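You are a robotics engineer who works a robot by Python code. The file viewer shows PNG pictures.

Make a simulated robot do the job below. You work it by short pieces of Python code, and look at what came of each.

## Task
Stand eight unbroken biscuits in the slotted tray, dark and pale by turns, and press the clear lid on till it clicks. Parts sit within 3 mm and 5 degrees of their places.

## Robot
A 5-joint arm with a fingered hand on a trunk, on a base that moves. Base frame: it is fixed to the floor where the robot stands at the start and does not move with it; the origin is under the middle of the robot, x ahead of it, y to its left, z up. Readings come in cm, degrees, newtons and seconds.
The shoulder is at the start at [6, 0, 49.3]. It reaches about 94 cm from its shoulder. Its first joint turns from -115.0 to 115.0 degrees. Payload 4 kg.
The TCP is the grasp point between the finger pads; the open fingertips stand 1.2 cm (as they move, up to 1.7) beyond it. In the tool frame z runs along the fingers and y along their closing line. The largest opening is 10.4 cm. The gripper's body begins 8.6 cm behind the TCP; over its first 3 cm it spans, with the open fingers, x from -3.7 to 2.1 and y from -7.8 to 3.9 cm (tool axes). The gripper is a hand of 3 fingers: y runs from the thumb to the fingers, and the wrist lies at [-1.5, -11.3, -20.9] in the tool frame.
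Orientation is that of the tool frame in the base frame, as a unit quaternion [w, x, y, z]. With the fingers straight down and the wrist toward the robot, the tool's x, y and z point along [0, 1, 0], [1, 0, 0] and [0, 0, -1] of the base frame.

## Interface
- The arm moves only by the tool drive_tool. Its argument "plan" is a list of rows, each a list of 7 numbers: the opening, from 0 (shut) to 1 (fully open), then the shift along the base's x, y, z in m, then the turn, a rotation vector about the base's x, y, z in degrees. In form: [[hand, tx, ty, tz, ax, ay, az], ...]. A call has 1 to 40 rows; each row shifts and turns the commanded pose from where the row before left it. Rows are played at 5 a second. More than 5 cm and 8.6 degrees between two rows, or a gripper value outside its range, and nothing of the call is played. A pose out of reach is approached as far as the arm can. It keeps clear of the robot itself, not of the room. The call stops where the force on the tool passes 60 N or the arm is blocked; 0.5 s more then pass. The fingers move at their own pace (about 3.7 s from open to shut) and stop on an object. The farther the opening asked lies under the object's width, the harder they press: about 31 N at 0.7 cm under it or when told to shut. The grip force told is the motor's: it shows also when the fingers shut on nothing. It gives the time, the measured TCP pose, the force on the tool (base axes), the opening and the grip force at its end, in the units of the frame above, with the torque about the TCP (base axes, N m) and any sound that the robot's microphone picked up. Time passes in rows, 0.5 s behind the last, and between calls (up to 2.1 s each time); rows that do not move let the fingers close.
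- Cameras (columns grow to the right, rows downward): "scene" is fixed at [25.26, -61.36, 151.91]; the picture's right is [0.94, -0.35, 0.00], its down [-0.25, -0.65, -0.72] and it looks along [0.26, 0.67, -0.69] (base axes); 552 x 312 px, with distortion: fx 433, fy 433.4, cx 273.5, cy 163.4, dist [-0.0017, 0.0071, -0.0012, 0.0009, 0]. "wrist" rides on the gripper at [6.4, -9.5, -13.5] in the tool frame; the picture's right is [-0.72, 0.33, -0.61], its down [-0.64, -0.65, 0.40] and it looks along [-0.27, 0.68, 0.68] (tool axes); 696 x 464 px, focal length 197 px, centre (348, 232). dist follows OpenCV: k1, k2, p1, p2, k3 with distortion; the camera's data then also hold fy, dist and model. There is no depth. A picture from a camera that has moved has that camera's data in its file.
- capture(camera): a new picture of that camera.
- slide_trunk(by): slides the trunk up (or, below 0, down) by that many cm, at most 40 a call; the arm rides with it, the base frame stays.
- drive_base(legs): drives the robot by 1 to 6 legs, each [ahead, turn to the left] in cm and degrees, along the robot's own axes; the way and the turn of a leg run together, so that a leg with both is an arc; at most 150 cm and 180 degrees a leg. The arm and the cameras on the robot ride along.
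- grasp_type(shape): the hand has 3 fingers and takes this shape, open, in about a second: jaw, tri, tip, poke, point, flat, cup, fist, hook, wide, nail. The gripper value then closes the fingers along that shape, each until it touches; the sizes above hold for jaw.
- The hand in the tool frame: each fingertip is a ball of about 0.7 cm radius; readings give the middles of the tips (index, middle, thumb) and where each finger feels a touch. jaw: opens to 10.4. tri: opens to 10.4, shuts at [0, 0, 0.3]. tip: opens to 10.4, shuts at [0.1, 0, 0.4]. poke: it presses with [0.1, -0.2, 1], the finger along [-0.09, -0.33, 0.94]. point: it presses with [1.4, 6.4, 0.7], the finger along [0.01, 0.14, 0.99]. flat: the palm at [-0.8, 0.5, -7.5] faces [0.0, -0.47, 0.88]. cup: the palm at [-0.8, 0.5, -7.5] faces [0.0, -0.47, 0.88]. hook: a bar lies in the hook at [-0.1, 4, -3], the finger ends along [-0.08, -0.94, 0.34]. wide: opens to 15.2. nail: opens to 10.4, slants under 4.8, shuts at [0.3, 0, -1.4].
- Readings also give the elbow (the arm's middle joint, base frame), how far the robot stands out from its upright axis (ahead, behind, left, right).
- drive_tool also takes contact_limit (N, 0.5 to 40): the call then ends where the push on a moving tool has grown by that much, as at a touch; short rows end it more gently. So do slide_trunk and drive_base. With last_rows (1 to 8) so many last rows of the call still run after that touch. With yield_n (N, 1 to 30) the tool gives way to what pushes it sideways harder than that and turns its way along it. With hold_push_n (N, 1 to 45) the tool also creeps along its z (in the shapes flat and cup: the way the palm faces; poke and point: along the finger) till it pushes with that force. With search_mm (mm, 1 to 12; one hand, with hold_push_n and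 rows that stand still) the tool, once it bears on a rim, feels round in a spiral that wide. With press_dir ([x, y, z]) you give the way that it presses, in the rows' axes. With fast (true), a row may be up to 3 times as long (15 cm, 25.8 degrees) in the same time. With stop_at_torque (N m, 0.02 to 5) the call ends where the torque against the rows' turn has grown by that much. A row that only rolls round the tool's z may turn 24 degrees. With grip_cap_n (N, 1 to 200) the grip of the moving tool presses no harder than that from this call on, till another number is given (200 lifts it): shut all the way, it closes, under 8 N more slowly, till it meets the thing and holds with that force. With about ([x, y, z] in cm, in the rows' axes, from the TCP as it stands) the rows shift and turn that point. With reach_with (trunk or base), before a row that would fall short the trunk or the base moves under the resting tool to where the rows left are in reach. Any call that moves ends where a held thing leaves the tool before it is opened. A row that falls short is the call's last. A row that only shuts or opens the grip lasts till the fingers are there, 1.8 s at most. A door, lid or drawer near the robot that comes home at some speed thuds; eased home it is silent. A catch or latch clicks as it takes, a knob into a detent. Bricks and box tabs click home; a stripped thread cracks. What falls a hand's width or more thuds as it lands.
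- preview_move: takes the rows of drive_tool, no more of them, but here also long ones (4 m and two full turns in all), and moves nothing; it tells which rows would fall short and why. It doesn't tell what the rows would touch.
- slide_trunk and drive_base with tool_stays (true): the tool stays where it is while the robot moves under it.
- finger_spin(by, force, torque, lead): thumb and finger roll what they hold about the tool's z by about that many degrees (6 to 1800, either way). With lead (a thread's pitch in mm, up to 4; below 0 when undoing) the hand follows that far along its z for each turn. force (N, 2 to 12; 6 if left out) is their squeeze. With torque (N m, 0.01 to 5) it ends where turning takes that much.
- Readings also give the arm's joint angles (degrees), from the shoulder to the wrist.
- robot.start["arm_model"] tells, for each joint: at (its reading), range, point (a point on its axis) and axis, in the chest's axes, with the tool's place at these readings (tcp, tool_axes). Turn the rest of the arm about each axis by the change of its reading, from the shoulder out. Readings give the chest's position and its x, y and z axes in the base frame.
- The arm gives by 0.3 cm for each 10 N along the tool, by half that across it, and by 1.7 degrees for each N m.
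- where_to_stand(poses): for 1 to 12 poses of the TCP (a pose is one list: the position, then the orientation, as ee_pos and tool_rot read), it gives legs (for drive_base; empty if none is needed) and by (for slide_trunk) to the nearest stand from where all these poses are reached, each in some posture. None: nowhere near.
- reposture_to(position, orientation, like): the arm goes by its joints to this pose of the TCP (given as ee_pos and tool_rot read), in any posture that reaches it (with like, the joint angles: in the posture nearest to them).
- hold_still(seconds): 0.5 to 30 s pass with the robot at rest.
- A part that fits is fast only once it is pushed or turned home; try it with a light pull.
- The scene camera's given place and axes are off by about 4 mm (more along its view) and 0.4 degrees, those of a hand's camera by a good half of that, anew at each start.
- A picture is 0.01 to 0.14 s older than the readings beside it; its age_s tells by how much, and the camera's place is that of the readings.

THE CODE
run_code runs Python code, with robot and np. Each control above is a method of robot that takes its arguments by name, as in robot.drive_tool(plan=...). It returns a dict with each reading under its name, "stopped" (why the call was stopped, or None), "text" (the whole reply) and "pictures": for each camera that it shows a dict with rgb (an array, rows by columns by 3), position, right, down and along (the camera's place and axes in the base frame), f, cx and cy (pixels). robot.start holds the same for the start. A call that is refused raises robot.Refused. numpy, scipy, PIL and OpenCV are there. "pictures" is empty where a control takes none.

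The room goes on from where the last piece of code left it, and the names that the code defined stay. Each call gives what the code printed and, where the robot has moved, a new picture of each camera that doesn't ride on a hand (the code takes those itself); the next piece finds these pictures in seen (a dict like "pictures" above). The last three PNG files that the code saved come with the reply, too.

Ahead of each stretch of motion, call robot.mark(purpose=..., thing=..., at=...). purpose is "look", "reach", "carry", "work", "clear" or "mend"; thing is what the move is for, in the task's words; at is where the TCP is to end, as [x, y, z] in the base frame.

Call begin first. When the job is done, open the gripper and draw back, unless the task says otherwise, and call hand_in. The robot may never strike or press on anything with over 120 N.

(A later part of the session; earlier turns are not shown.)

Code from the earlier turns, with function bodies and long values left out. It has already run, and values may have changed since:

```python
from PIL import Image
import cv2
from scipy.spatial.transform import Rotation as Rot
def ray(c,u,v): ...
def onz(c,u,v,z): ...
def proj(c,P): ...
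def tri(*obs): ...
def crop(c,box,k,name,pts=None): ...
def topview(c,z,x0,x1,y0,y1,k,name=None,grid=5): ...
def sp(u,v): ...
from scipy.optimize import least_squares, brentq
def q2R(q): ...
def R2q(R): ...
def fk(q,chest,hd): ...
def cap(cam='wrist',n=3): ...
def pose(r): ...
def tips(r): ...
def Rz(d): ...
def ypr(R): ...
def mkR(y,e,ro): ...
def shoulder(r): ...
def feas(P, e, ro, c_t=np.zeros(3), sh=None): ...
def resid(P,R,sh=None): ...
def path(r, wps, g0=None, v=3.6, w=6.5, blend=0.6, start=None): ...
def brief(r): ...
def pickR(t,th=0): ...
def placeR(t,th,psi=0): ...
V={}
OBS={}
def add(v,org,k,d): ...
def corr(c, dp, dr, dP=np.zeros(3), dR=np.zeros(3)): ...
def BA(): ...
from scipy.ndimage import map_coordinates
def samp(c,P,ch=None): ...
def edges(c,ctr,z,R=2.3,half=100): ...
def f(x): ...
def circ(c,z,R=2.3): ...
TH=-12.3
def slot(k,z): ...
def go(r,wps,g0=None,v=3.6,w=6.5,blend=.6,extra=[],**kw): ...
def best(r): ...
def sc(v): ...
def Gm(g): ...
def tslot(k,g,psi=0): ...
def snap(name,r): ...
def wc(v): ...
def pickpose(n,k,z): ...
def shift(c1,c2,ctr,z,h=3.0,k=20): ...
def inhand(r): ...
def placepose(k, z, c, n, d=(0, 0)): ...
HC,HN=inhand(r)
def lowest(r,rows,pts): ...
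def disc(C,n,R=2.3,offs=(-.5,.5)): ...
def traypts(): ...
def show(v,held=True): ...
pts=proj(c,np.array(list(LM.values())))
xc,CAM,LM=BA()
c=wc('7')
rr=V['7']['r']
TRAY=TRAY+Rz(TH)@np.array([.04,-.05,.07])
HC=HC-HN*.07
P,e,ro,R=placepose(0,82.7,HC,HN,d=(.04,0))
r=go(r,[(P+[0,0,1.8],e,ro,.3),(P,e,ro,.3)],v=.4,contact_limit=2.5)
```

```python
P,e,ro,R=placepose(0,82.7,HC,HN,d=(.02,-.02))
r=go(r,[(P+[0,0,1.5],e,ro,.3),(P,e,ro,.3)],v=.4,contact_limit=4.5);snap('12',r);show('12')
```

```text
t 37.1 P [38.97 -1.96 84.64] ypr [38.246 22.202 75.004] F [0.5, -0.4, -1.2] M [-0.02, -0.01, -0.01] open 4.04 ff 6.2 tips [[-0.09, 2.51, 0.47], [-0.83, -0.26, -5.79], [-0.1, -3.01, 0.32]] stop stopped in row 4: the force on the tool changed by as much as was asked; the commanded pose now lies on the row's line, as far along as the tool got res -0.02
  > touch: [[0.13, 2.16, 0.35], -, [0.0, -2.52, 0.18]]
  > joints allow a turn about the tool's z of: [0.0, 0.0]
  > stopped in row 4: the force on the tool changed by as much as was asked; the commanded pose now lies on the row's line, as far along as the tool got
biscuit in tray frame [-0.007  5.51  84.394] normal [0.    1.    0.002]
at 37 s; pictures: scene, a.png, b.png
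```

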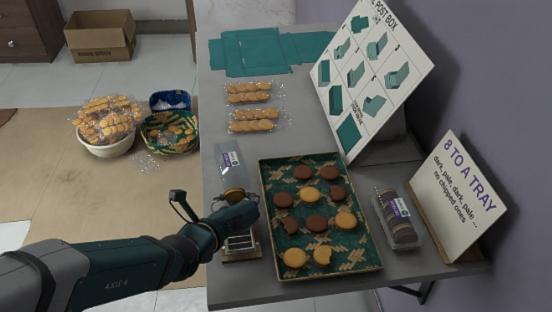

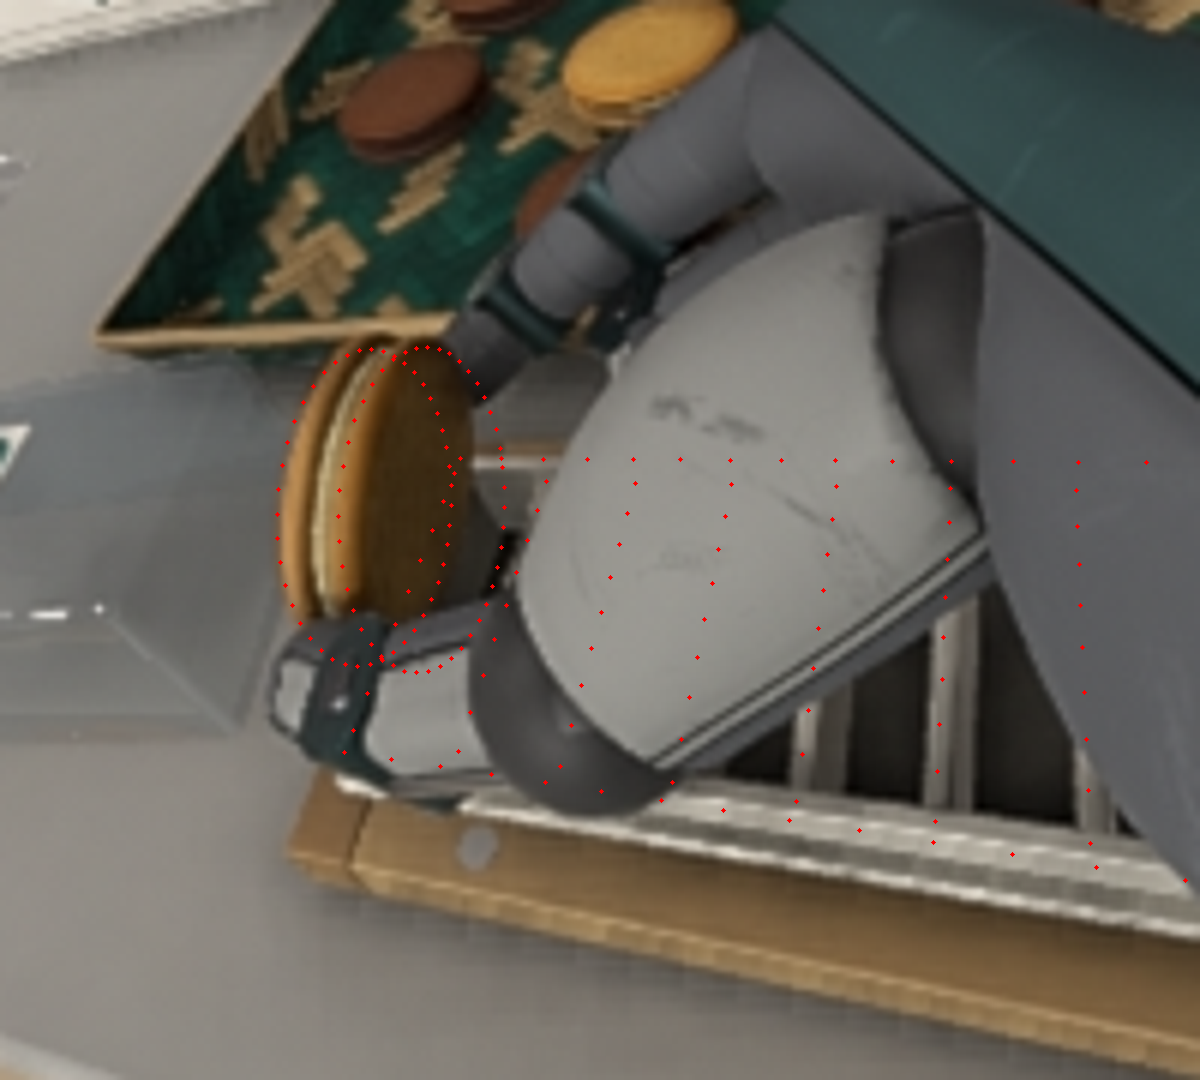

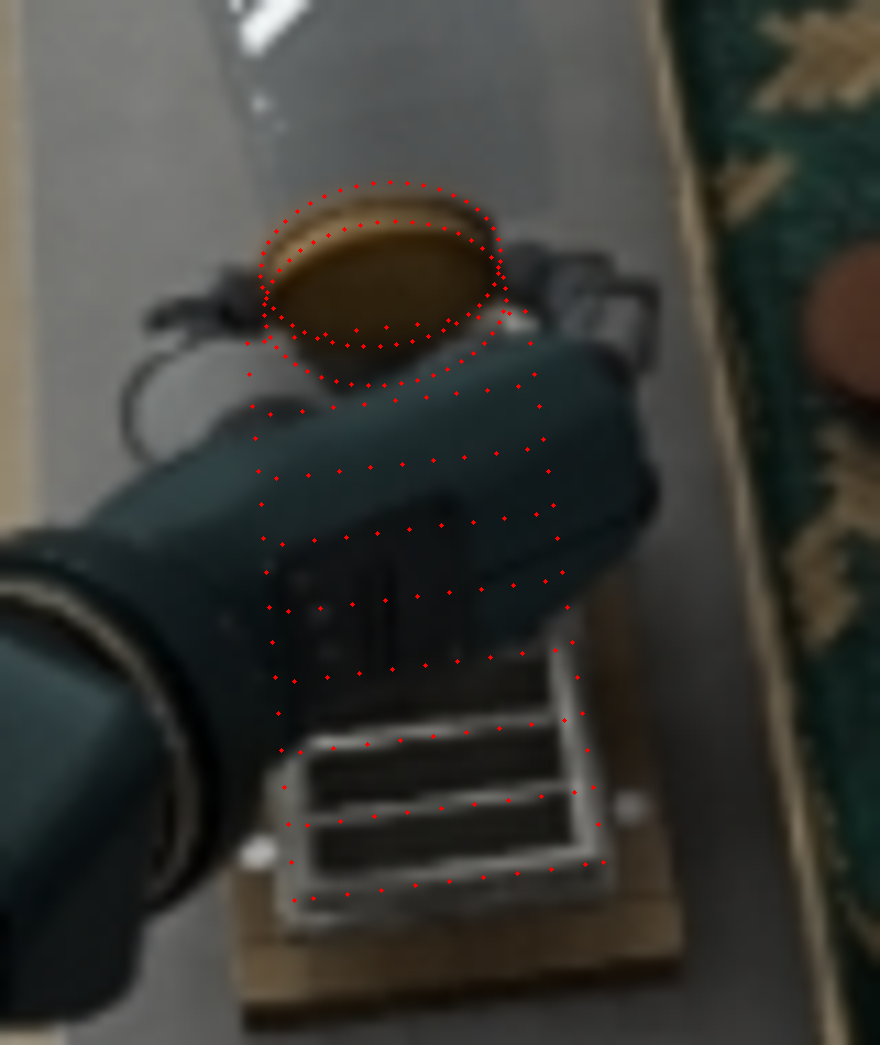

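```python
def trayview(c,z,s0,s1,l0,l1,k,grid=1):
    ss=np.arange(s0,s1,1/k);ls=np.arange(l1,l0,-1/k);X,Y=np.meshgrid(ss,ls)
    Pw=np.stack([X.ravel(),Y.ravel(),np.full(X.size,z)],1)@Rz(TH).T+TRAY*[1,1,0]
    uv=proj(c,Pw).astype(np.float32)
    a=cv2.remap(c['rgb'],uv[:,0].reshape(X.shape),uv[:,1].reshape(X.shape),cv2.INTER_CUBIC);b=a.copy()
    if grid:
        for x in np.arange(np.ceil(s0),s1,grid):cv2.line(b,(int(round((x-s0)*k)),0),(int(round((x-s0)*k)),a.shape[0]),(255,0,0),1)
        for y in np.arange(np.ceil(l0),l1,grid):
            cv2.line(b,(0,int(round((l1-y)*k))),(a.shape[1],int(round((l1-y)*k))),(255,0,0),1)
        a=cv2.addWeighted(a,.6,b,.4,0)
        for y in np.arange(np.ceil(l0),l1,grid):cv2.putText(a,'%g'%y,(2,int((l1-y)*k)-2),0,.45,(255,255,0))
    return a
Image.fromarray(np.vstack([np.hstack([trayview(CAM[v],z,-4,4,2.5,7.5,90) for v in '67']) for z in (82.07,81.75)])).save('a.png')
for v in '67':print(Rz(-TH)@(CAM[v]['position']-TRAY))
def big(v,box=(305,235,365,305),k=8,gam=.7):
    a=np.array(Image.fromarray(V[v]['w']['rgb']).crop(box).resize(((box[2]-box[0])*k,(box[3]-box[1])*k),Image.BICUBIC))
    return (255*(a/255)**gam).astype(np.uint8)
Image.fromarray(np.vstack([np.hstack([big(v,k=10) for v in vs]) for vs in(['9','10'],['11','12'])])).save('b.png')
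```

```text
[-4.653 -1.044 16.438]
[-1.736  8.084 12.3  ]
at 37 s; pictures: a.png, b.png
```

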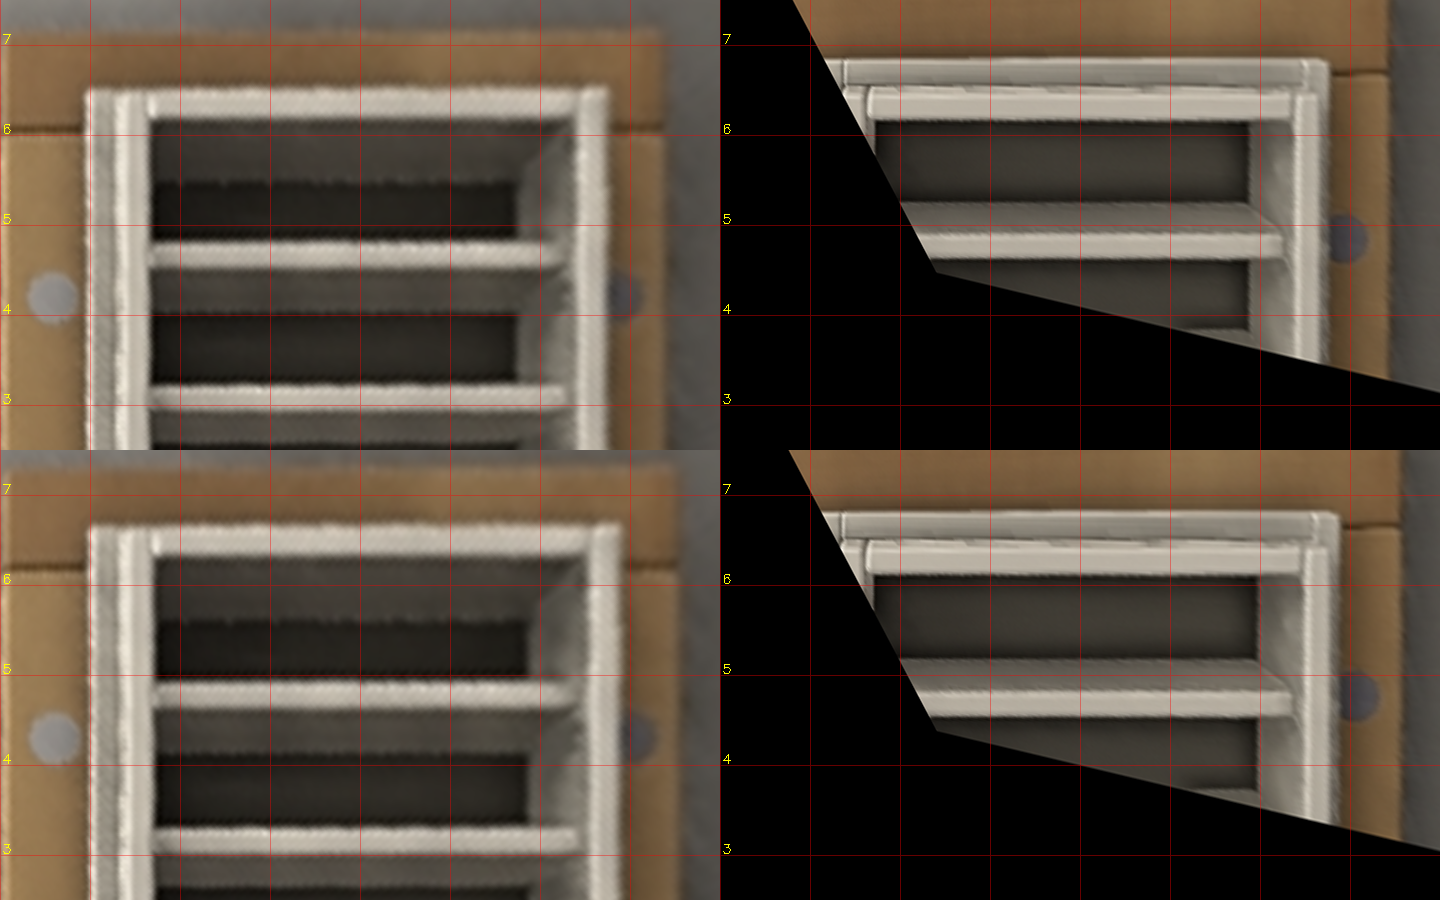

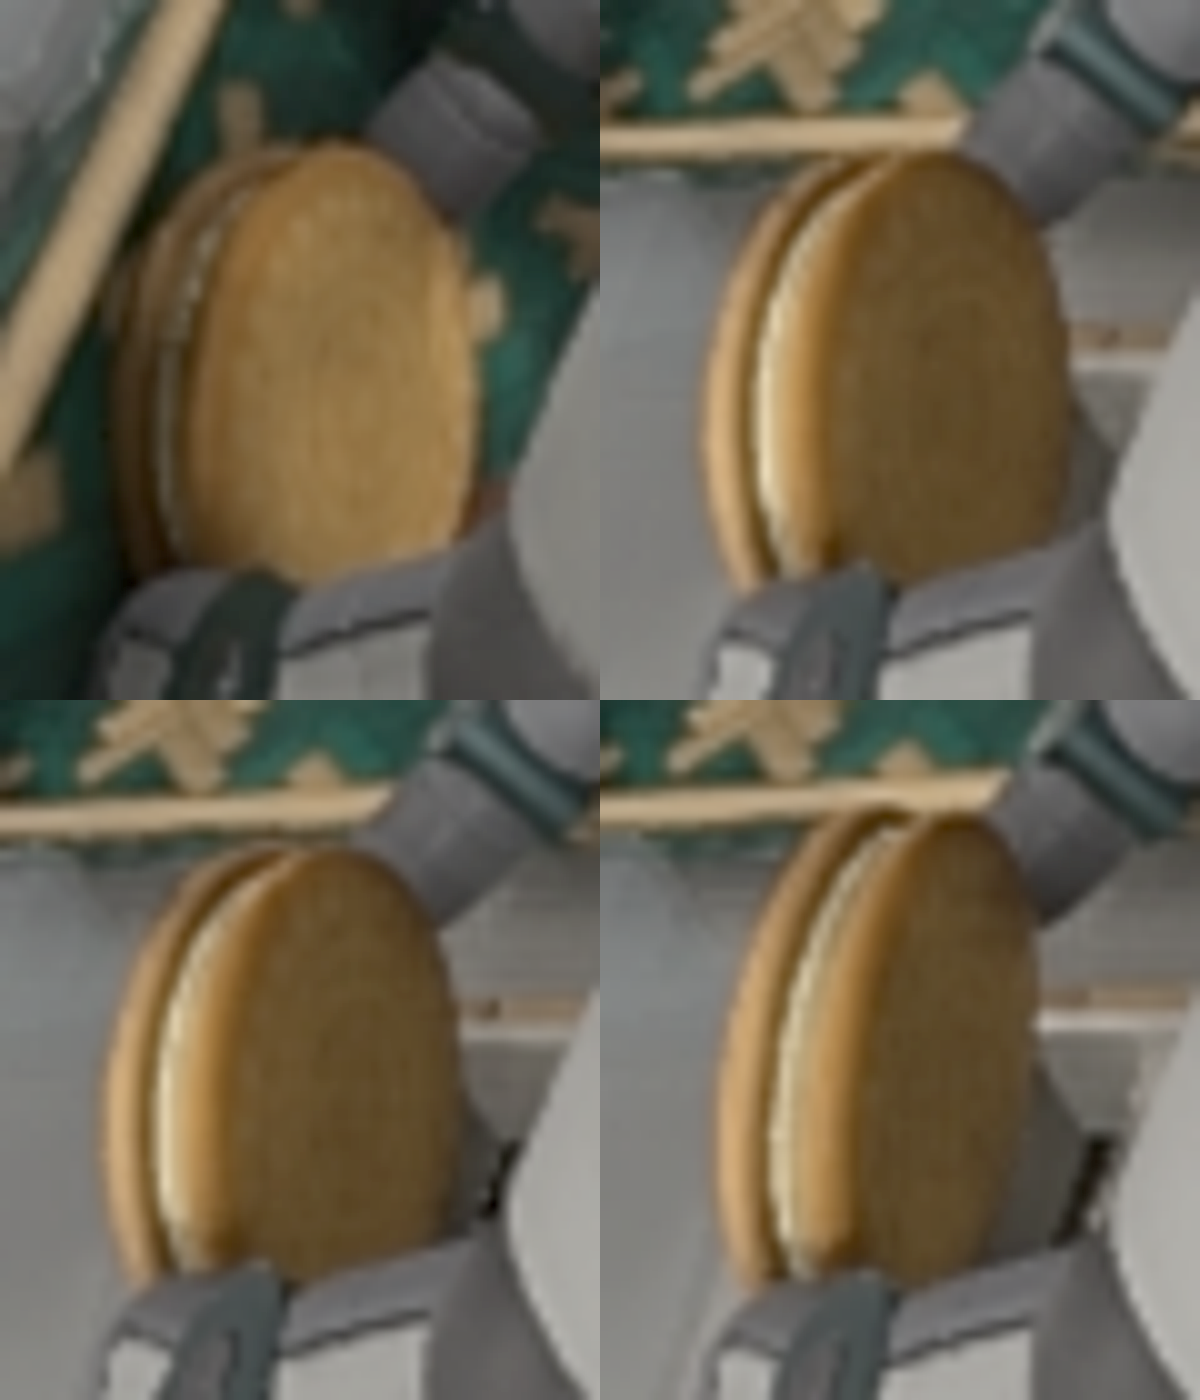

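```python
from scipy.spatial import ConvexHull
def toolcam(v):
    c=wc(v);P,R=best(V[v]['r']);o=dict(c)
    M=np.array([c['right'],c['down'],c['along']]).T
    return R.T@(c['position']-P),R.T@M
tc_=[toolcam(v) for v in ['6','7','8','9','10','11','12']]
TCP_=np.mean([a for a,b in tc_],0);TCM=np.mean([b for a,b in tc_],0)
def tcam(v):return dict(position=TCP_,right=TCM[:,0],down=TCM[:,1],along=TCM[:,2],f=197.,cx=347.5,cy=231.5,rgb=V[v]['w']['rgb'])
SHP=[2.13,.38,.15]
dirs=np.radians(np.arange(0,360,3.));M2=np.c_[np.cos(dirs),np.sin(dirs)]
a720=np.radians(np.arange(0,360,1.))
def outline(c,C,n,shp=None):
    Rr,h,rr=SHP if shp is None else shp
    a=np.cross(n,[0.1,1,0.1]);a/=np.linalg.norm(a);b=np.cross(n,a)
    X=np.vstack([C+o*n+Rr*(np.outer(np.cos(a720),a)+np.outer(np.sin(a720),b)) for o in(-h,h)])
    uv=proj(c,X);rad=rr*c['f']/((X-c['position'])@c['along'])
    return uv,rad
def sdist(c,C,n,pts,shp=None):
    uv,rad=outline(c,C,n,shp);sup=(uv@M2.T+rad[:,None]).max(0)
    return (pts@M2.T-sup).max(1)
def contour(c,C,n,shp=None,step=1.5):
    uv,rad=outline(c,C,n,shp);i=(uv@M2.T+rad[:,None]).argmax(0);Q=uv[i]+rad[i,None]*M2
    Q=np.vstack([Q,Q[:1]]);N=np.vstack([M2,M2[:1]]);L=np.r_[0,np.cumsum(np.linalg.norm(np.diff(Q,axis=0),axis=1))]
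    t=np.arange(0,L[-1],step)
    return np.c_[np.interp(t,L,Q[:,0]),np.interp(t,L,Q[:,1])],np.c_[np.interp(t,L,N[:,0]),np.interp(t,L,N[:,1])]
def findedge(c,Q,N,w=1.6):
    t=np.arange(-w-.5,w+.51,.1);out=[]
    im=(c['rgb']/255.)**.7*255
    for q,m in zip(Q,N):
        uv=q+np.outer(t,m);I=np.stack([map_coordinates(im[...,i],[uv[:,1],uv[:,0]],order=1) for i in range(3)],1)
        D=I[:-10]-I[10:];g=np.abs(D.mean(1))*.6+1.0*(D[:,0]-D[:,2]);j=g.argmax()
        if g[j]>8 and 0<j<len(g)-1:out.append(q+t[j+5]*m)
    return np.array(out)
def fitb(v,C0,n0,w=(2.5,1.6,1.2),vmax=289):
    c=tcam(v);ft=np.array(V[v]['r']['fingertips']);ym=(ft[0,1]+ft[2,1])/2+.03
    u0=np.cross([0,1,0],n0);u0/=np.linalg.norm(u0);y0=np.cross(n0,u0)
    def un(x):
        n=n0+np.radians(x[3])*u0+np.radians(x[4])*y0;return C0+x[0]*u0+x[1]*y0+x[2]*n0,n/np.linalg.norm(n)
    x=np.zeros(5)
    for ww in w:
        Q,N=contour(c,*un(x));k=Q[:,1]<vmax;pts=findedge(c,Q[k],N[k],ww)
        so=least_squares(lambda x:np.r_[sdist(c,*un(x),pts)/.3,(un(x)[0][1]-ym)/.02],x,loss='cauchy',diff_step=None);x=so.x
    print(v,'du,dy,dn,tilt_u,tilt_y',x,'n',len(pts),'med',np.median(np.abs(so.fun))*.3)
    C,n=un(x);box=(305,235,365,305);a=big(v,box,10)
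    for u_,v_ in pts:cv2.circle(a,(int((u_+.5-box[0])*10),int((v_+.5-box[1])*10)),2,(0,0,255),-1)
    for u_,v_ in contour(c,C,n)[0]:cv2.circle(a,(int((u_+.5-box[0])*10),int((v_+.5-box[1])*10)),1,(255,0,0),-1)
    return C,n,a
HC0,HN0=HC.copy(),HN.copy();ims=[];C,n=HC,HN;FIT={}
for v in ['9','10','11','12']:
    C,n,a=fitb(v,C,n,w=(4,2.5,1.6,1.2) if v=='12' else (2,1.6,1.2));ims.append(a);FIT[v]=(C,n)
    P_,R_=best(V[v]['r']);print('   tray frame',Rz(-TH)@(P_+R_@C-TRAY*[1,1,0]),Rz(-TH)@R_@n,C,n)
Image.fromarray(np.vstack([np.hstack(ims[:2]),np.hstack(ims[2:])])).save('a.png')
Image.fromarray(np.hstack([trayview(CAM[v],81.8,-3.5,3.5,-7.5,7.5,70) for v in ['6','5','10']])).save('b.png')
```

```text
9 du,dy,dn,tilt_u,tilt_y [-0.148  0.01   0.152 -0.434  0.177] n 67 med 0.1927868473338208
   tray frame [10.549 13.351 80.868] [ 0.008  0.002 -1.   ] [-0.076 -0.145  0.714] [0.441 0.003 0.897]
10 du,dy,dn,tilt_u,tilt_y [-0.038 -0.003  0.058 -0.05  -0.985] n 62 med 0.17536710637250508
   tray frame [ 0.103  5.951 84.838] [-0.015  1.    -0.012] [-0.085 -0.148  0.783] [ 0.44  -0.014  0.898]
11 du,dy,dn,tilt_u,tilt_y [0.018 0.005 0.058 3.24  0.853] n 66 med 0.1821605938882982
   tray frame [-0.088  5.893 84.407] [0.    0.999 0.053] [-0.043 -0.143  0.827] [0.49  0.001 0.872]
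12 du,dy,dn,tilt_u,tilt_y [ 0.586 -0.075 -0.227  9.097 -1.203] n 67 med 0.20272144401974404
   tray frame [-0.055  5.522 84.8  ] [-0.012  0.978  0.206] [ 0.356 -0.218  0.342] [ 0.621 -0.02   0.784]
at 37 s; pictures: a.png, b.png
```

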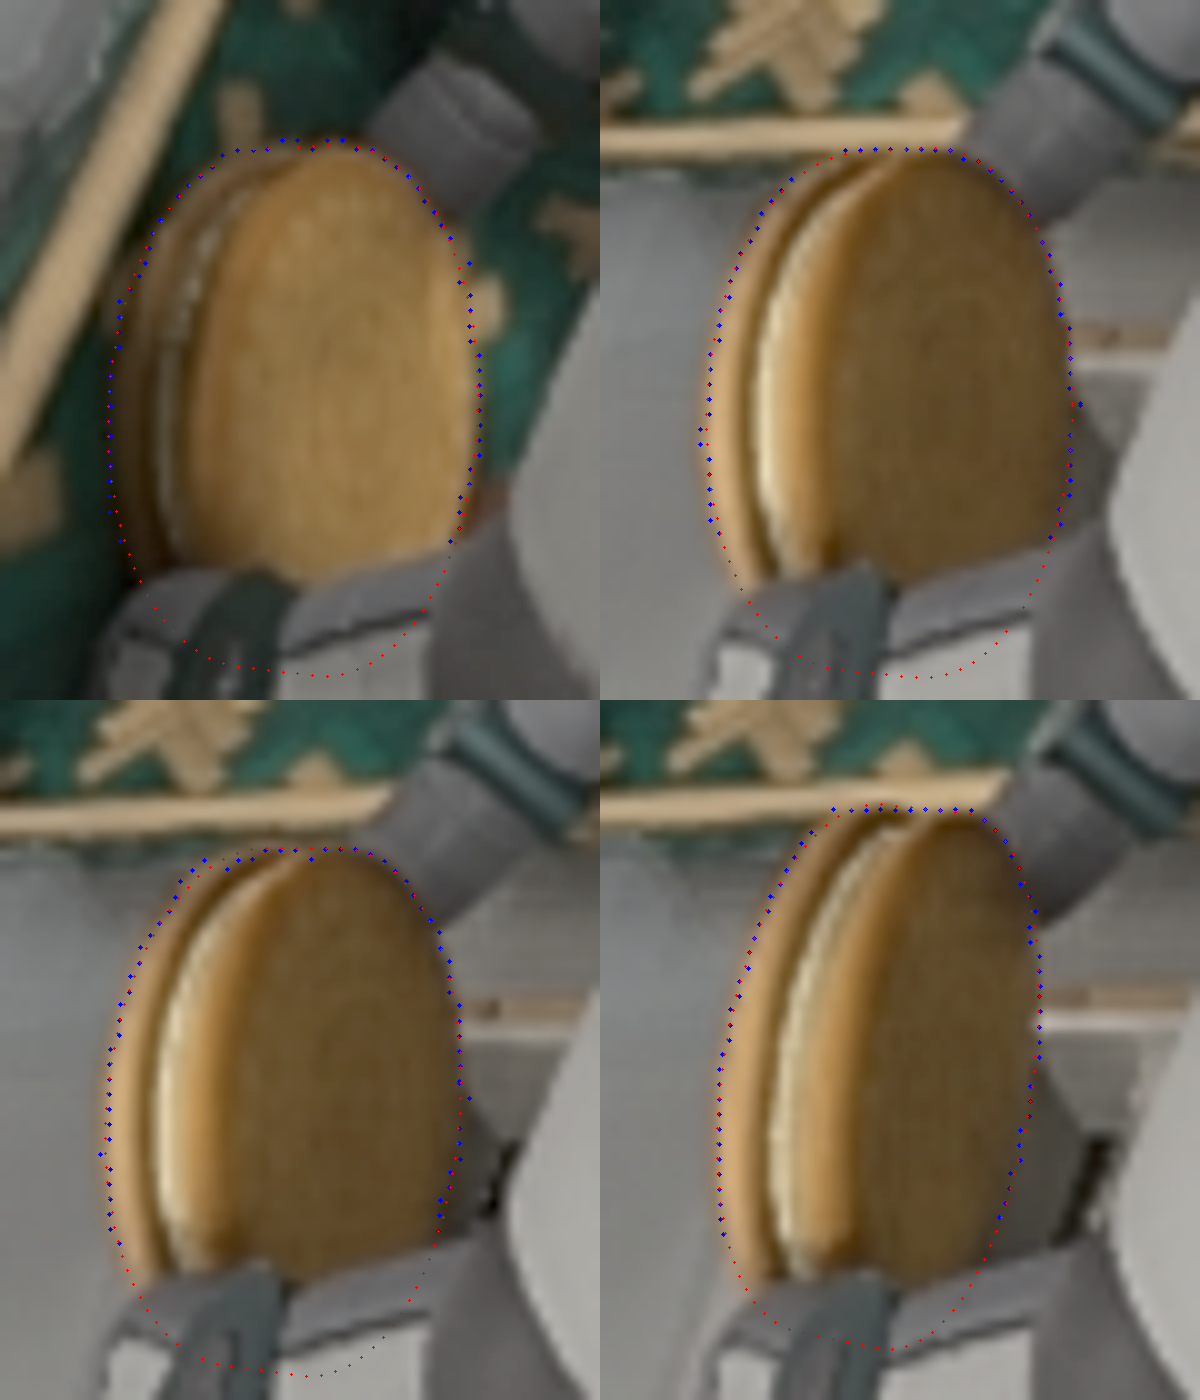

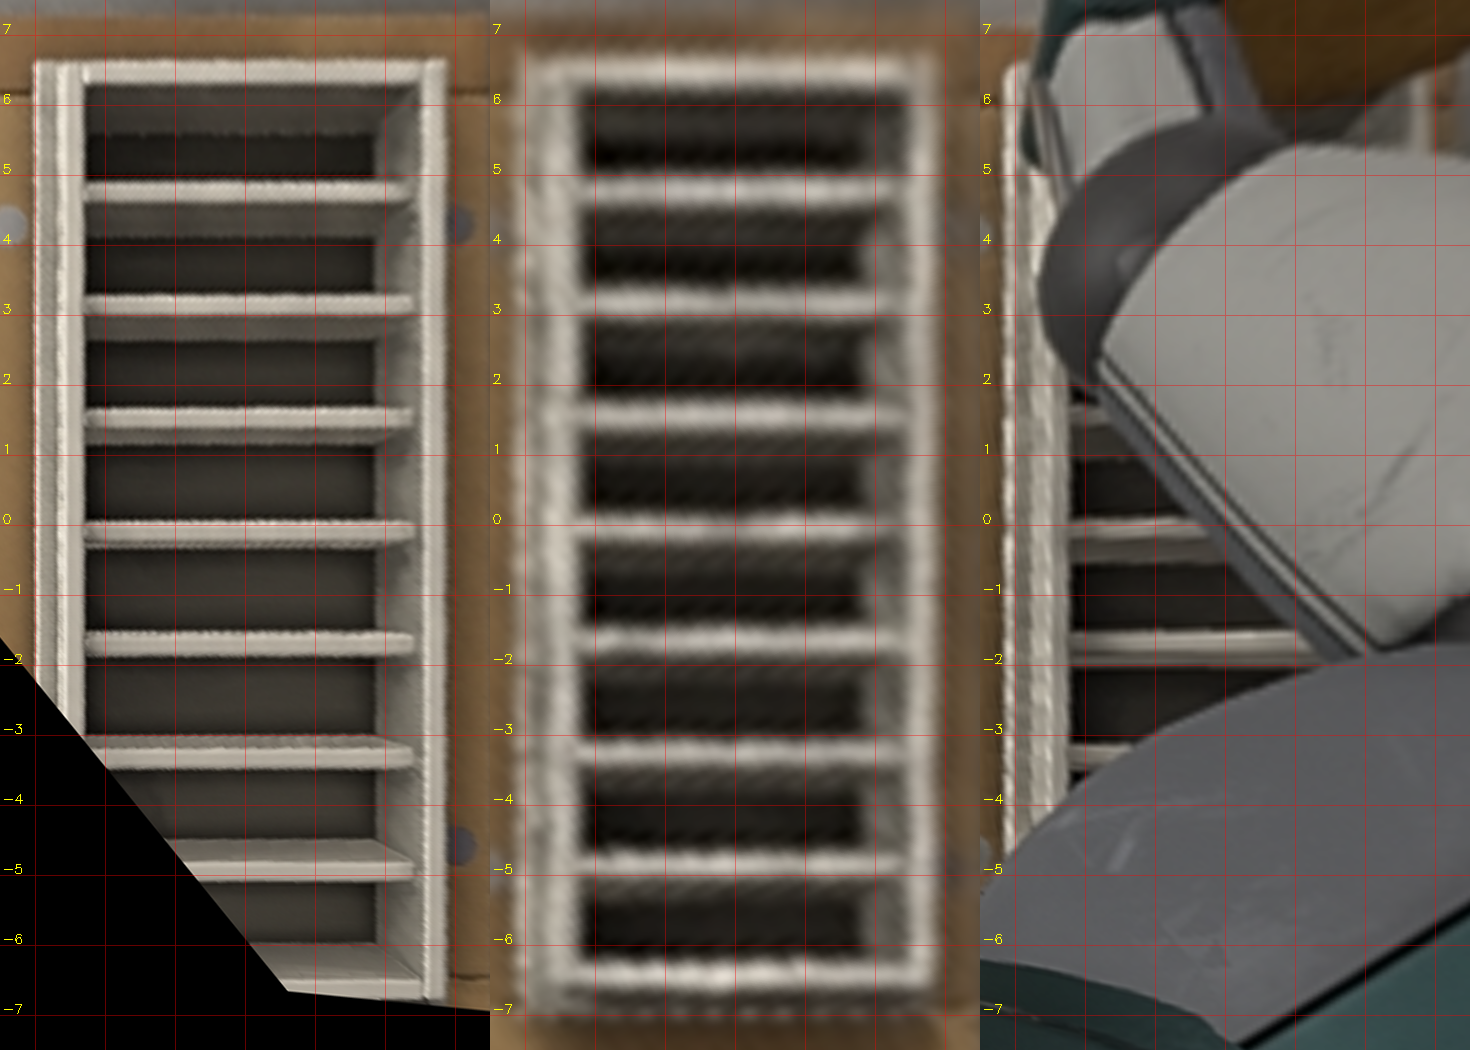

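```python
TRAY=TRAY+Rz(TH)@np.array([0.0,-.07,0]);PITCH=1.605
SHP=[2.07,.39,.15]
for v in ['9','12']:
    C,n,a=fitb(v,*FIT[v]);P_,R_=best(V[v]['r']);print('   tray frame',Rz(-TH)@(P_+R_@C-TRAY*[1,1,0]),Rz(-TH)@R_@n,C,n)
def trows(g,steps):return [[g,*[float(a) for a in Rz(TH)@np.array(s_,float)/100],0,0,0] for s_ in steps]
robot.mark(purpose='mend',thing='first pale biscuit',at=[float(a) for a in P])
r=robot.drive_tool(plan=trows(.3,[(.03,-.16,-.05),(.03,-.15,-.15),(0,0,-.25),(0,0,-.25),(0,0,-.25),(0,.04,-.25)]),contact_limit=4);brief(r);snap('13',r)
C,n,a=fitb('13',C,n);P_,R_=best(r);print('   tray frame',Rz(-TH)@(P_+R_@C-TRAY*[1,1,0]),Rz(-TH)@R_@n,C,n);FIT['13']=(C,n)
show('13')
```

```text
9 du,dy,dn,tilt_u,tilt_y [ 0.083 -0.002 -0.034 -0.475  0.794] n 66 med 0.22146853609621076
   tray frame [10.466 13.429 80.901] [ 0.018  0.015 -1.   ] [-0.017 -0.147  0.647] [0.434 0.017 0.901]
12 du,dy,dn,tilt_u,tilt_y [ 0.081 -0.005 -0.022 -0.067  0.319] n 70 med 0.19638603201582328
   tray frame [-0.057  5.553 84.876] [-0.007  0.979  0.205] [ 0.406 -0.222  0.274] [ 0.62  -0.014  0.785]
t 38.8 P [39.02 -2.16 83.43] ypr [38.194 22.204 75.07 ] F [-0.5, -0.9, -0.3] M [0.0, 0.0, 0.01] open 3.78 ff 2.1 tips [[-0.09, 2.51, 0.47], [-0.91, -0.3, -5.76], [-0.07, -2.9, 0.3]] stop None res -0.22
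  > touch: [[0.09, 1.98, 0.36], -, [0.16, -2.35, 0.22]]
  > joints allow a turn about the tool's z of: [0.0, 0.0]
13 du,dy,dn,tilt_u,tilt_y [ 1.273 -0.773 -0.698  4.096 -2.072] n 56 med 0.32829491547147427
   tray frame [-0.759  4.396 84.783] [-0.039  0.96   0.276] [ 0.965 -0.985 -1.072] [ 0.674 -0.05   0.737]
biscuit in tray frame [ 0.013  5.377 83.173] normal [0.001 1.    0.002]
at 39 s; pictures: scene, a.png, b.png
```

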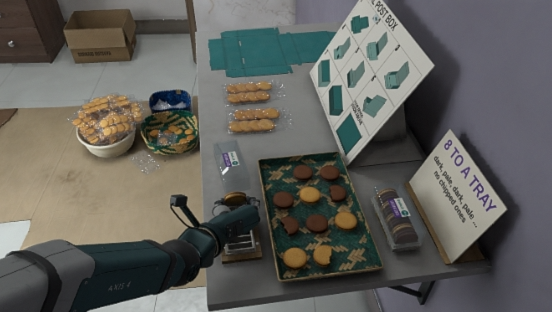

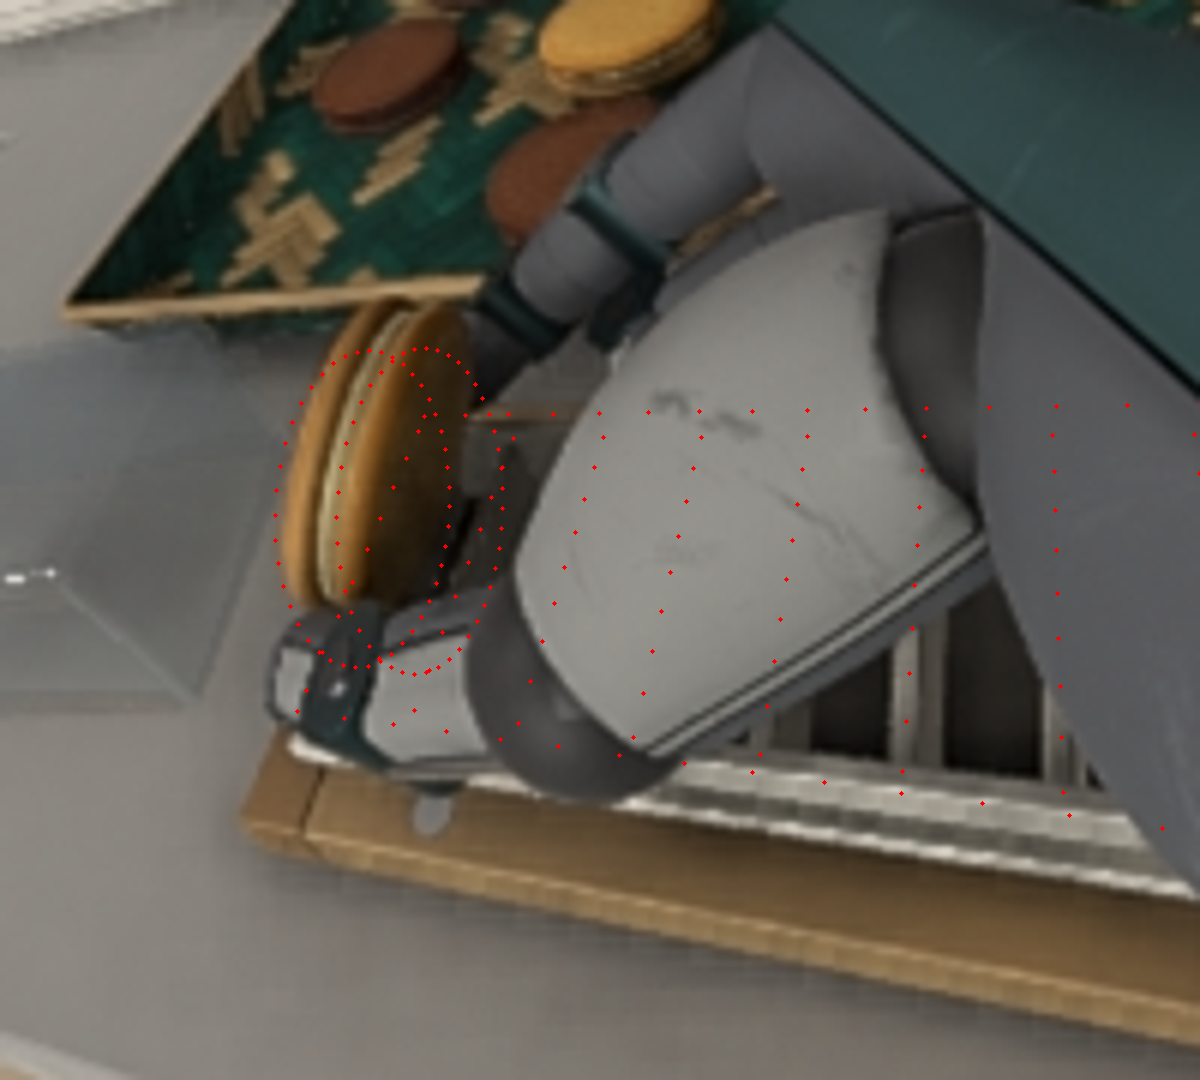

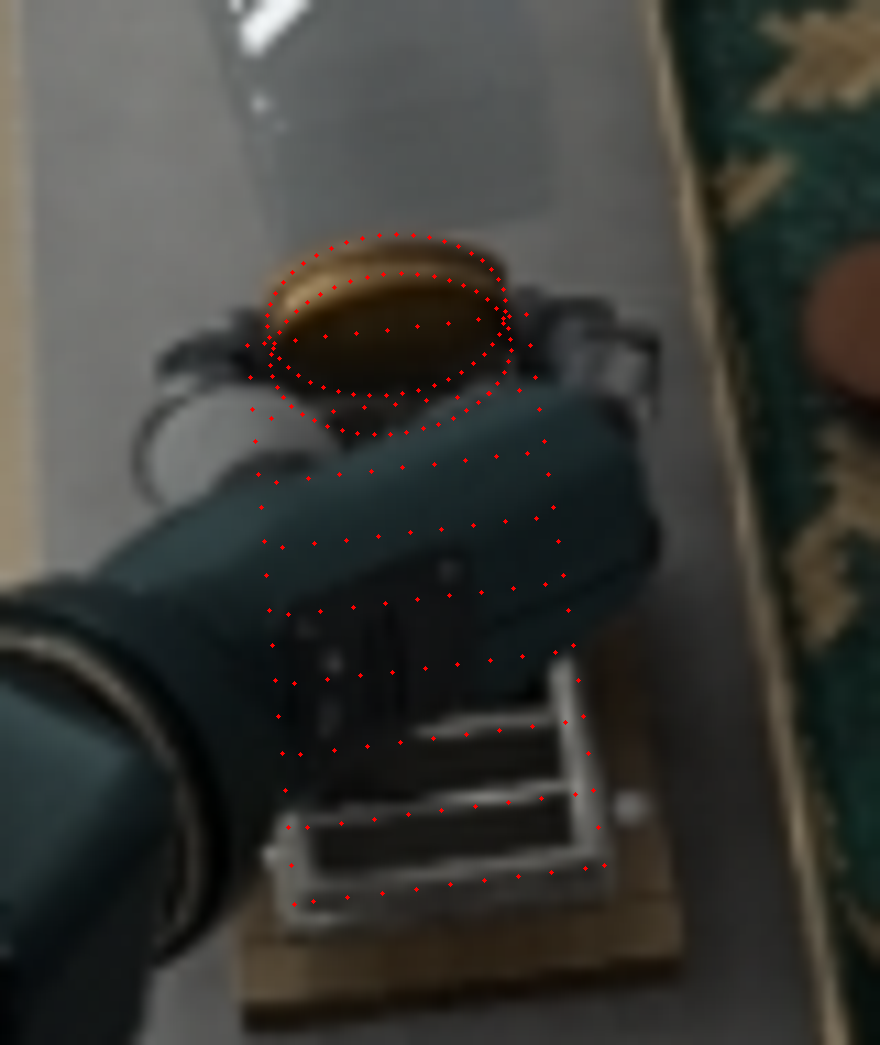

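```python
def fitb(v,C0,n0,w=(2.5,1.6,1.2),vmax=289,dy=.03):
    c=tcam(v);ft=np.array(V[v]['r']['fingertips']);ym=(ft[0,1]+ft[2,1])/2+dy
    u0=np.cross([0,1,0],n0);u0/=np.linalg.norm(u0);y0=np.cross(n0,u0)
    def un(x):
        n=n0+np.radians(x[2])*u0+np.radians(x[3])*y0;C=C0+x[0]*u0+x[1]*n0;C[1]=ym;return C,n/np.linalg.norm(n)
    x=np.zeros(4)
    for ww in w:
        Q,N=contour(c,*un(x));k=Q[:,1]<vmax;pts=findedge(c,Q[k],N[k],ww)
        so=least_squares(lambda x:sdist(c,*un(x),pts)/.3,x,loss='cauchy');x=so.x
    C,n=un(x);P_,R_=best(V[v]['r'])
    print(v,'du,dn,tilt_u,tilt_y',x,'n',len(pts),'med %.2f'%(np.median(np.abs(so.fun))*.3),'| tray',Rz(-TH)@(P_+R_@C-TRAY*[1,1,0]),Rz(-TH)@R_@n)
    box=(305,232,365,302);a=big(v,box,10)
    for u_,v_ in pts:cv2.circle(a,(int((u_+.5-box[0])*10),int((v_+.5-box[1])*10)),2,(0,0,255),-1)
    for u_,v_ in contour(c,C,n)[0]:cv2.circle(a,(int((u_+.5-box[0])*10),int((v_+.5-box[1])*10)),1,(255,0,0),-1)
    cs=sc(v);u_,v_=proj(cs,P_+R_@C)[0].round().astype(int);box=(u_-20,v_-18,u_+20,v_+17)
    b=np.array(Image.fromarray(cs['rgb']).crop(box).resize((800,700),Image.BICUBIC));b=(255*(b/255)**.6).astype(np.uint8)
    for u_,v_ in contour(cs,P_+R_@C,R_@n)[0]:cv2.circle(b,(int((u_+.5-box[0])*20),int((v_+.5-box[1])*20)),2,(255,0,0),-1)
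    return C,n,np.hstack([a,b])
C,n,a=fitb('13',np.array([1.,-.2,-.1]),np.array([.7,0,.714]),w=(4,3,2,1.5,1.2));FIT['13']=(C,n);print(C,n)
C2,n2,b=fitb('10',*FIT['10'])
Image.fromarray(np.vstack([a,b])).save('a.png')
print((tips(r)-TRAY*[1,1,0])@Rz(TH))
Image.fromarray(np.hstack([trayview(wc(v),81.8,-4.5,3.5,-4.5,8.5,60) for v in ['10','12','13']])).save('b.png')
```

```text
13 du,dn,tilt_u,tilt_y [ 0.034 -0.217  2.967  0.957] n 71 med 0.26 | tray [ 0.045  5.063 84.317] [0.031 0.934 0.356]
[ 0.873 -0.165 -0.279] [0.736 0.017 0.677]
10 du,dn,tilt_u,tilt_y [ 0.073 -0.029 -0.776  0.174] n 63 med 0.21 | tray [ 0.109  5.992 84.911] [-0.013  1.    -0.026]
[[ 2.668  5.283 83.047]
 [-0.071 -0.657 85.193]
 [-2.735  5.145 83.341]]
at 39 s; pictures: a.png, b.png
```

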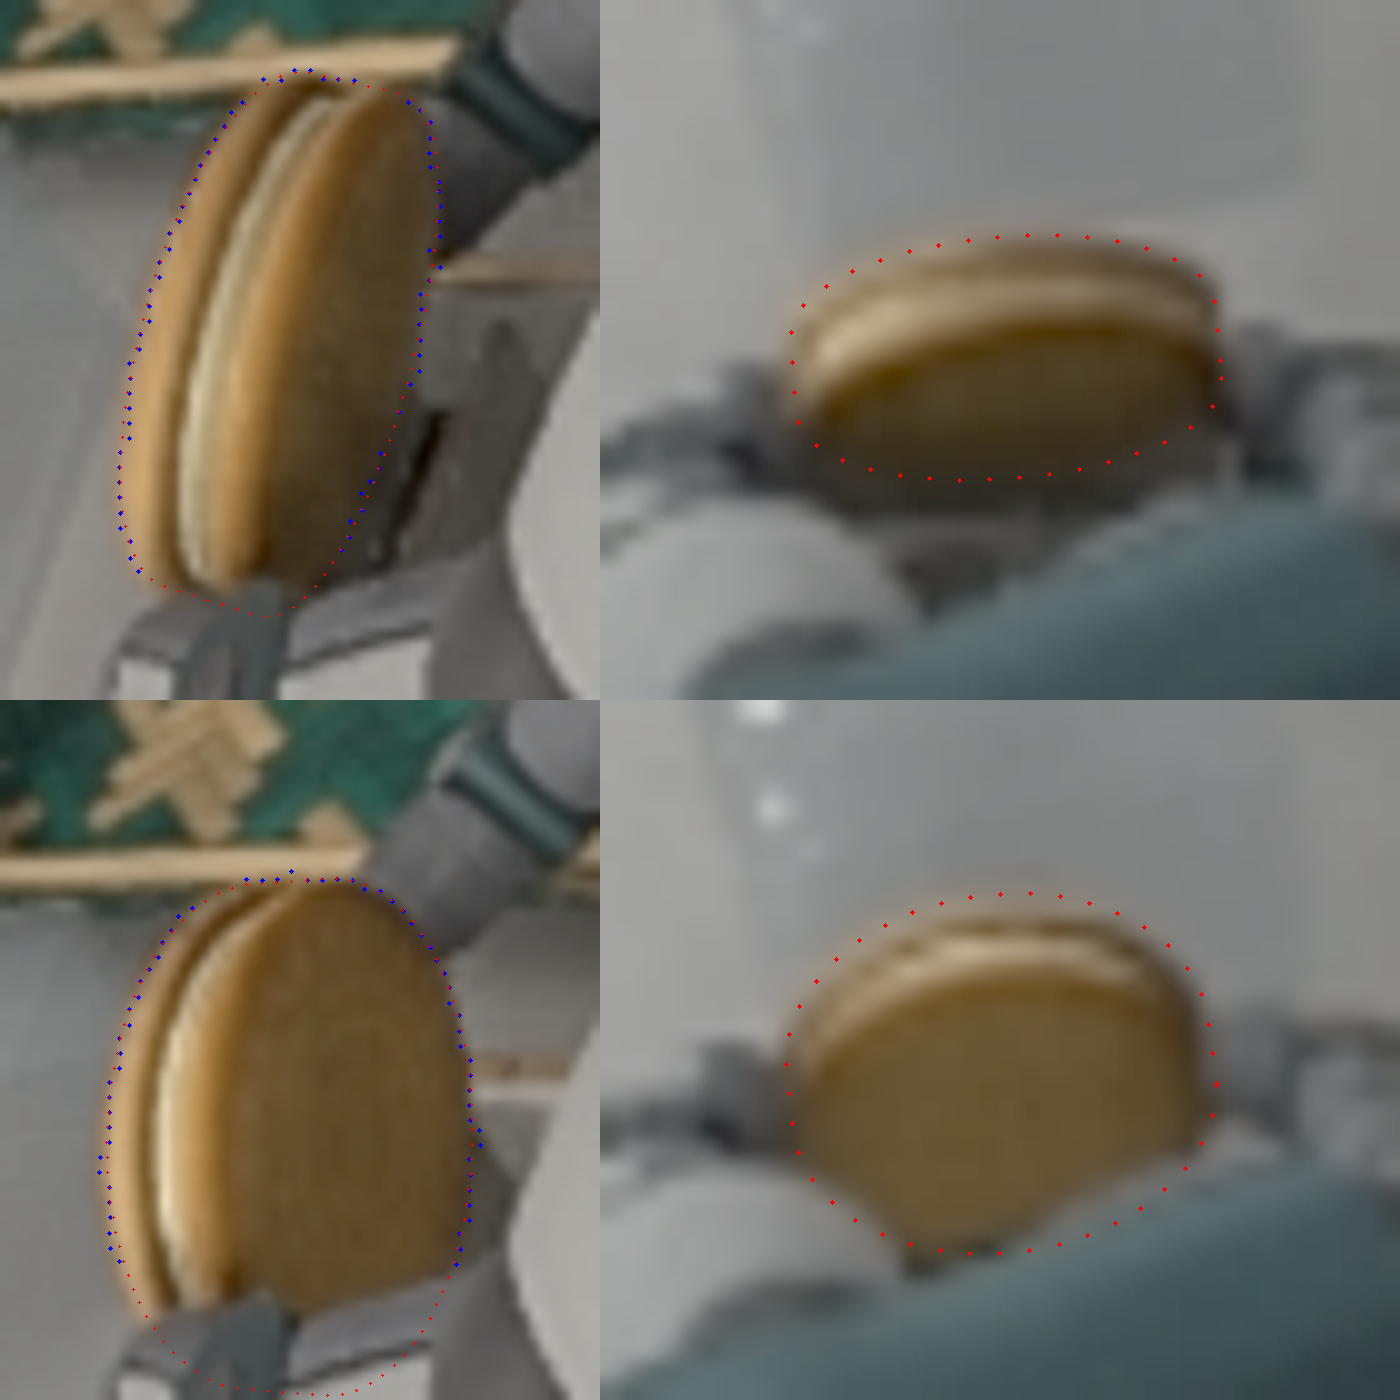

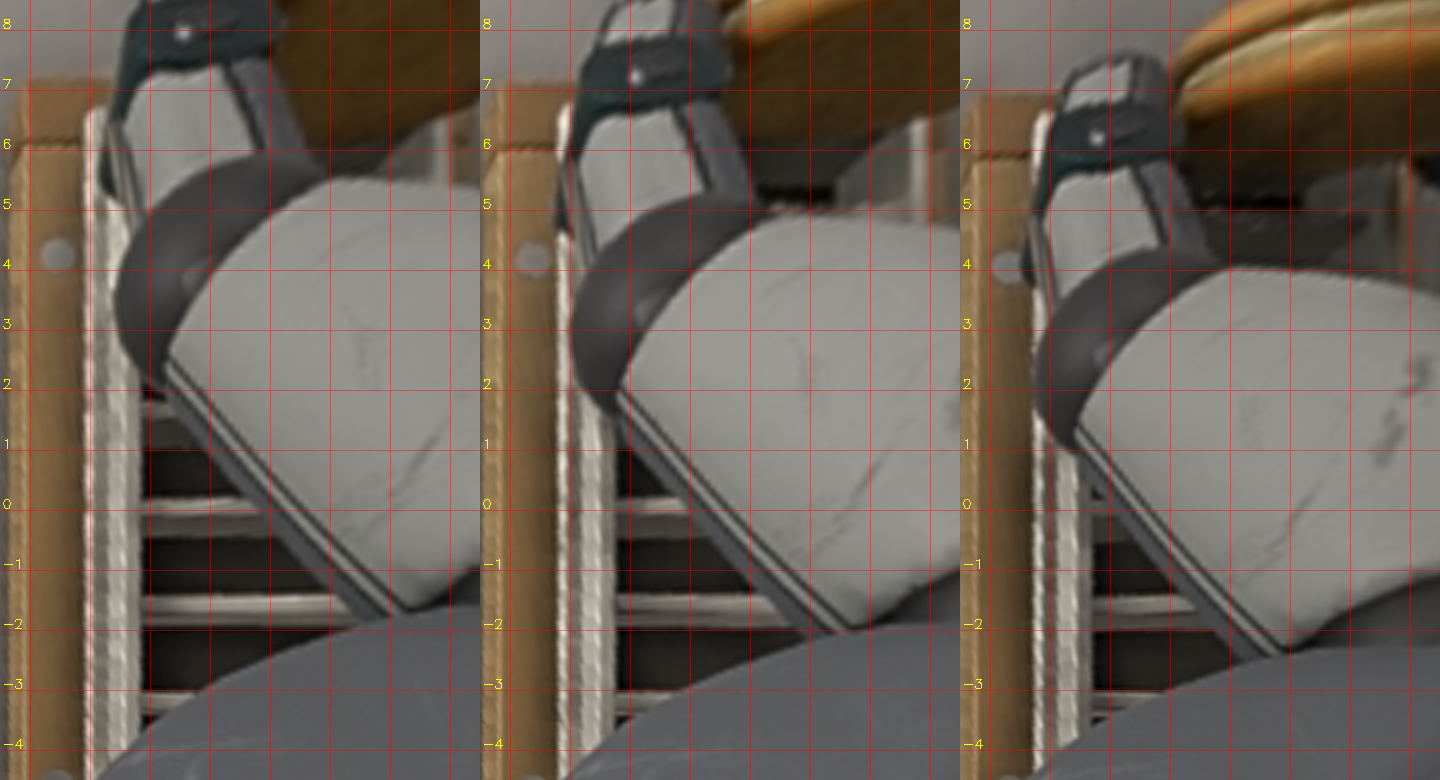

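```python
P_,R_=best(r);_,e0,ro0=ypr(R_);C,n=FIT['13']
ft=np.array(r['fingertips']);mid=(ft[0]+ft[2])/2;tl=(ft[0]-ft[2])/np.linalg.norm(ft[0]-ft[2])
M0=P_+R_@mid;M1=M0+Rz(TH)@np.array([0,-.33,.15])
nz=(R_@n)[2]
so=least_squares(lambda x:[(feas(M1,*x,mid)@tl)[2]+.01,(feas(M1,*x,mid)@n)[2]-(nz-.04)],[e0,ro0]);e,ro=so.x
R1=feas(M1,e,ro,mid);print(e0,ro0,e,ro,Rz(-TH)@R1@n)
P1=M1-R1@mid;dv=Rot.from_matrix(R1@feas(P_,e0,ro0).T).as_rotvec(degrees=True);dp=(P1-P_-[0,0,.2])/100
rows=trows(.3,[(0,0,.2)])+[[.3,*map(float,dp/2),*map(float,dv/2)]]*2+trows(.3,[(0,0,0)])
r=robot.drive_tool(plan=rows);brief(r);snap('14',r)
C,n,a=fitb('14',C,n,w=(3,2,1.5,1.2));FIT['14']=(C,n);Image.fromarray(a).save('a.png')
def corners(r,C,n):
    P_,R_=best(r);c=Rz(-TH)@(P_+R_@C-TRAY*[1,1,0]);m=Rz(-TH)@R_@n;d=np.array([0,0,-1.])+m*m[2];d/=np.linalg.norm(d)
    print('bottom',c+2.28*d,'near',c+2.28*d-.55*m,'far',c+2.28*d+.55*m,'tips',((P_+np.array(r['fingertips'])@R_.T-TRAY*[1,1,0])@Rz(TH))[[0,2]].ravel())
corners(r,C,n)
Image.fromarray(np.hstack([trayview(wc(v),81.8,-4.5,3.5,-4.5,8.5,60) for v in ['13','14']])).save('b.png')
```

```text
22.204149348776383 75.06953702599286 22.432675148935996 71.18107103991977 [-0.003  0.949  0.316]
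t 39.8 P [39.03 -2.45 83.6 ] ypr [37.82  22.38  70.987] F [0.0, -0.8, -0.1] M [-0.01, -0.03, -0.02] open 3.64 ff 2.9 tips [[-0.09, 2.51, 0.47], [-0.93, -0.37, -5.55], [-0.07, -2.9, 0.3]] stop None res -0.02
  > touch: [[0.11, 2.07, 0.21], -, [0.13, -2.28, 0.24]]
  > joints allow a turn about the tool's z of: [0.0, 0.0]
14 du,dn,tilt_u,tilt_y [-0.013  0.015 -0.229 -0.2  ] n 74 med 0.25 | tray [ 0.134  4.839 84.508] [-0.008  0.95   0.311]
bottom [ 0.128  5.549 82.341] near [ 0.132  5.026 82.17 ] far [ 0.123  6.072 82.512] tips [ 2.819  5.059 83.34  -2.588  4.818 83.379]
at 40 s; pictures: scene, a.png, b.png
```

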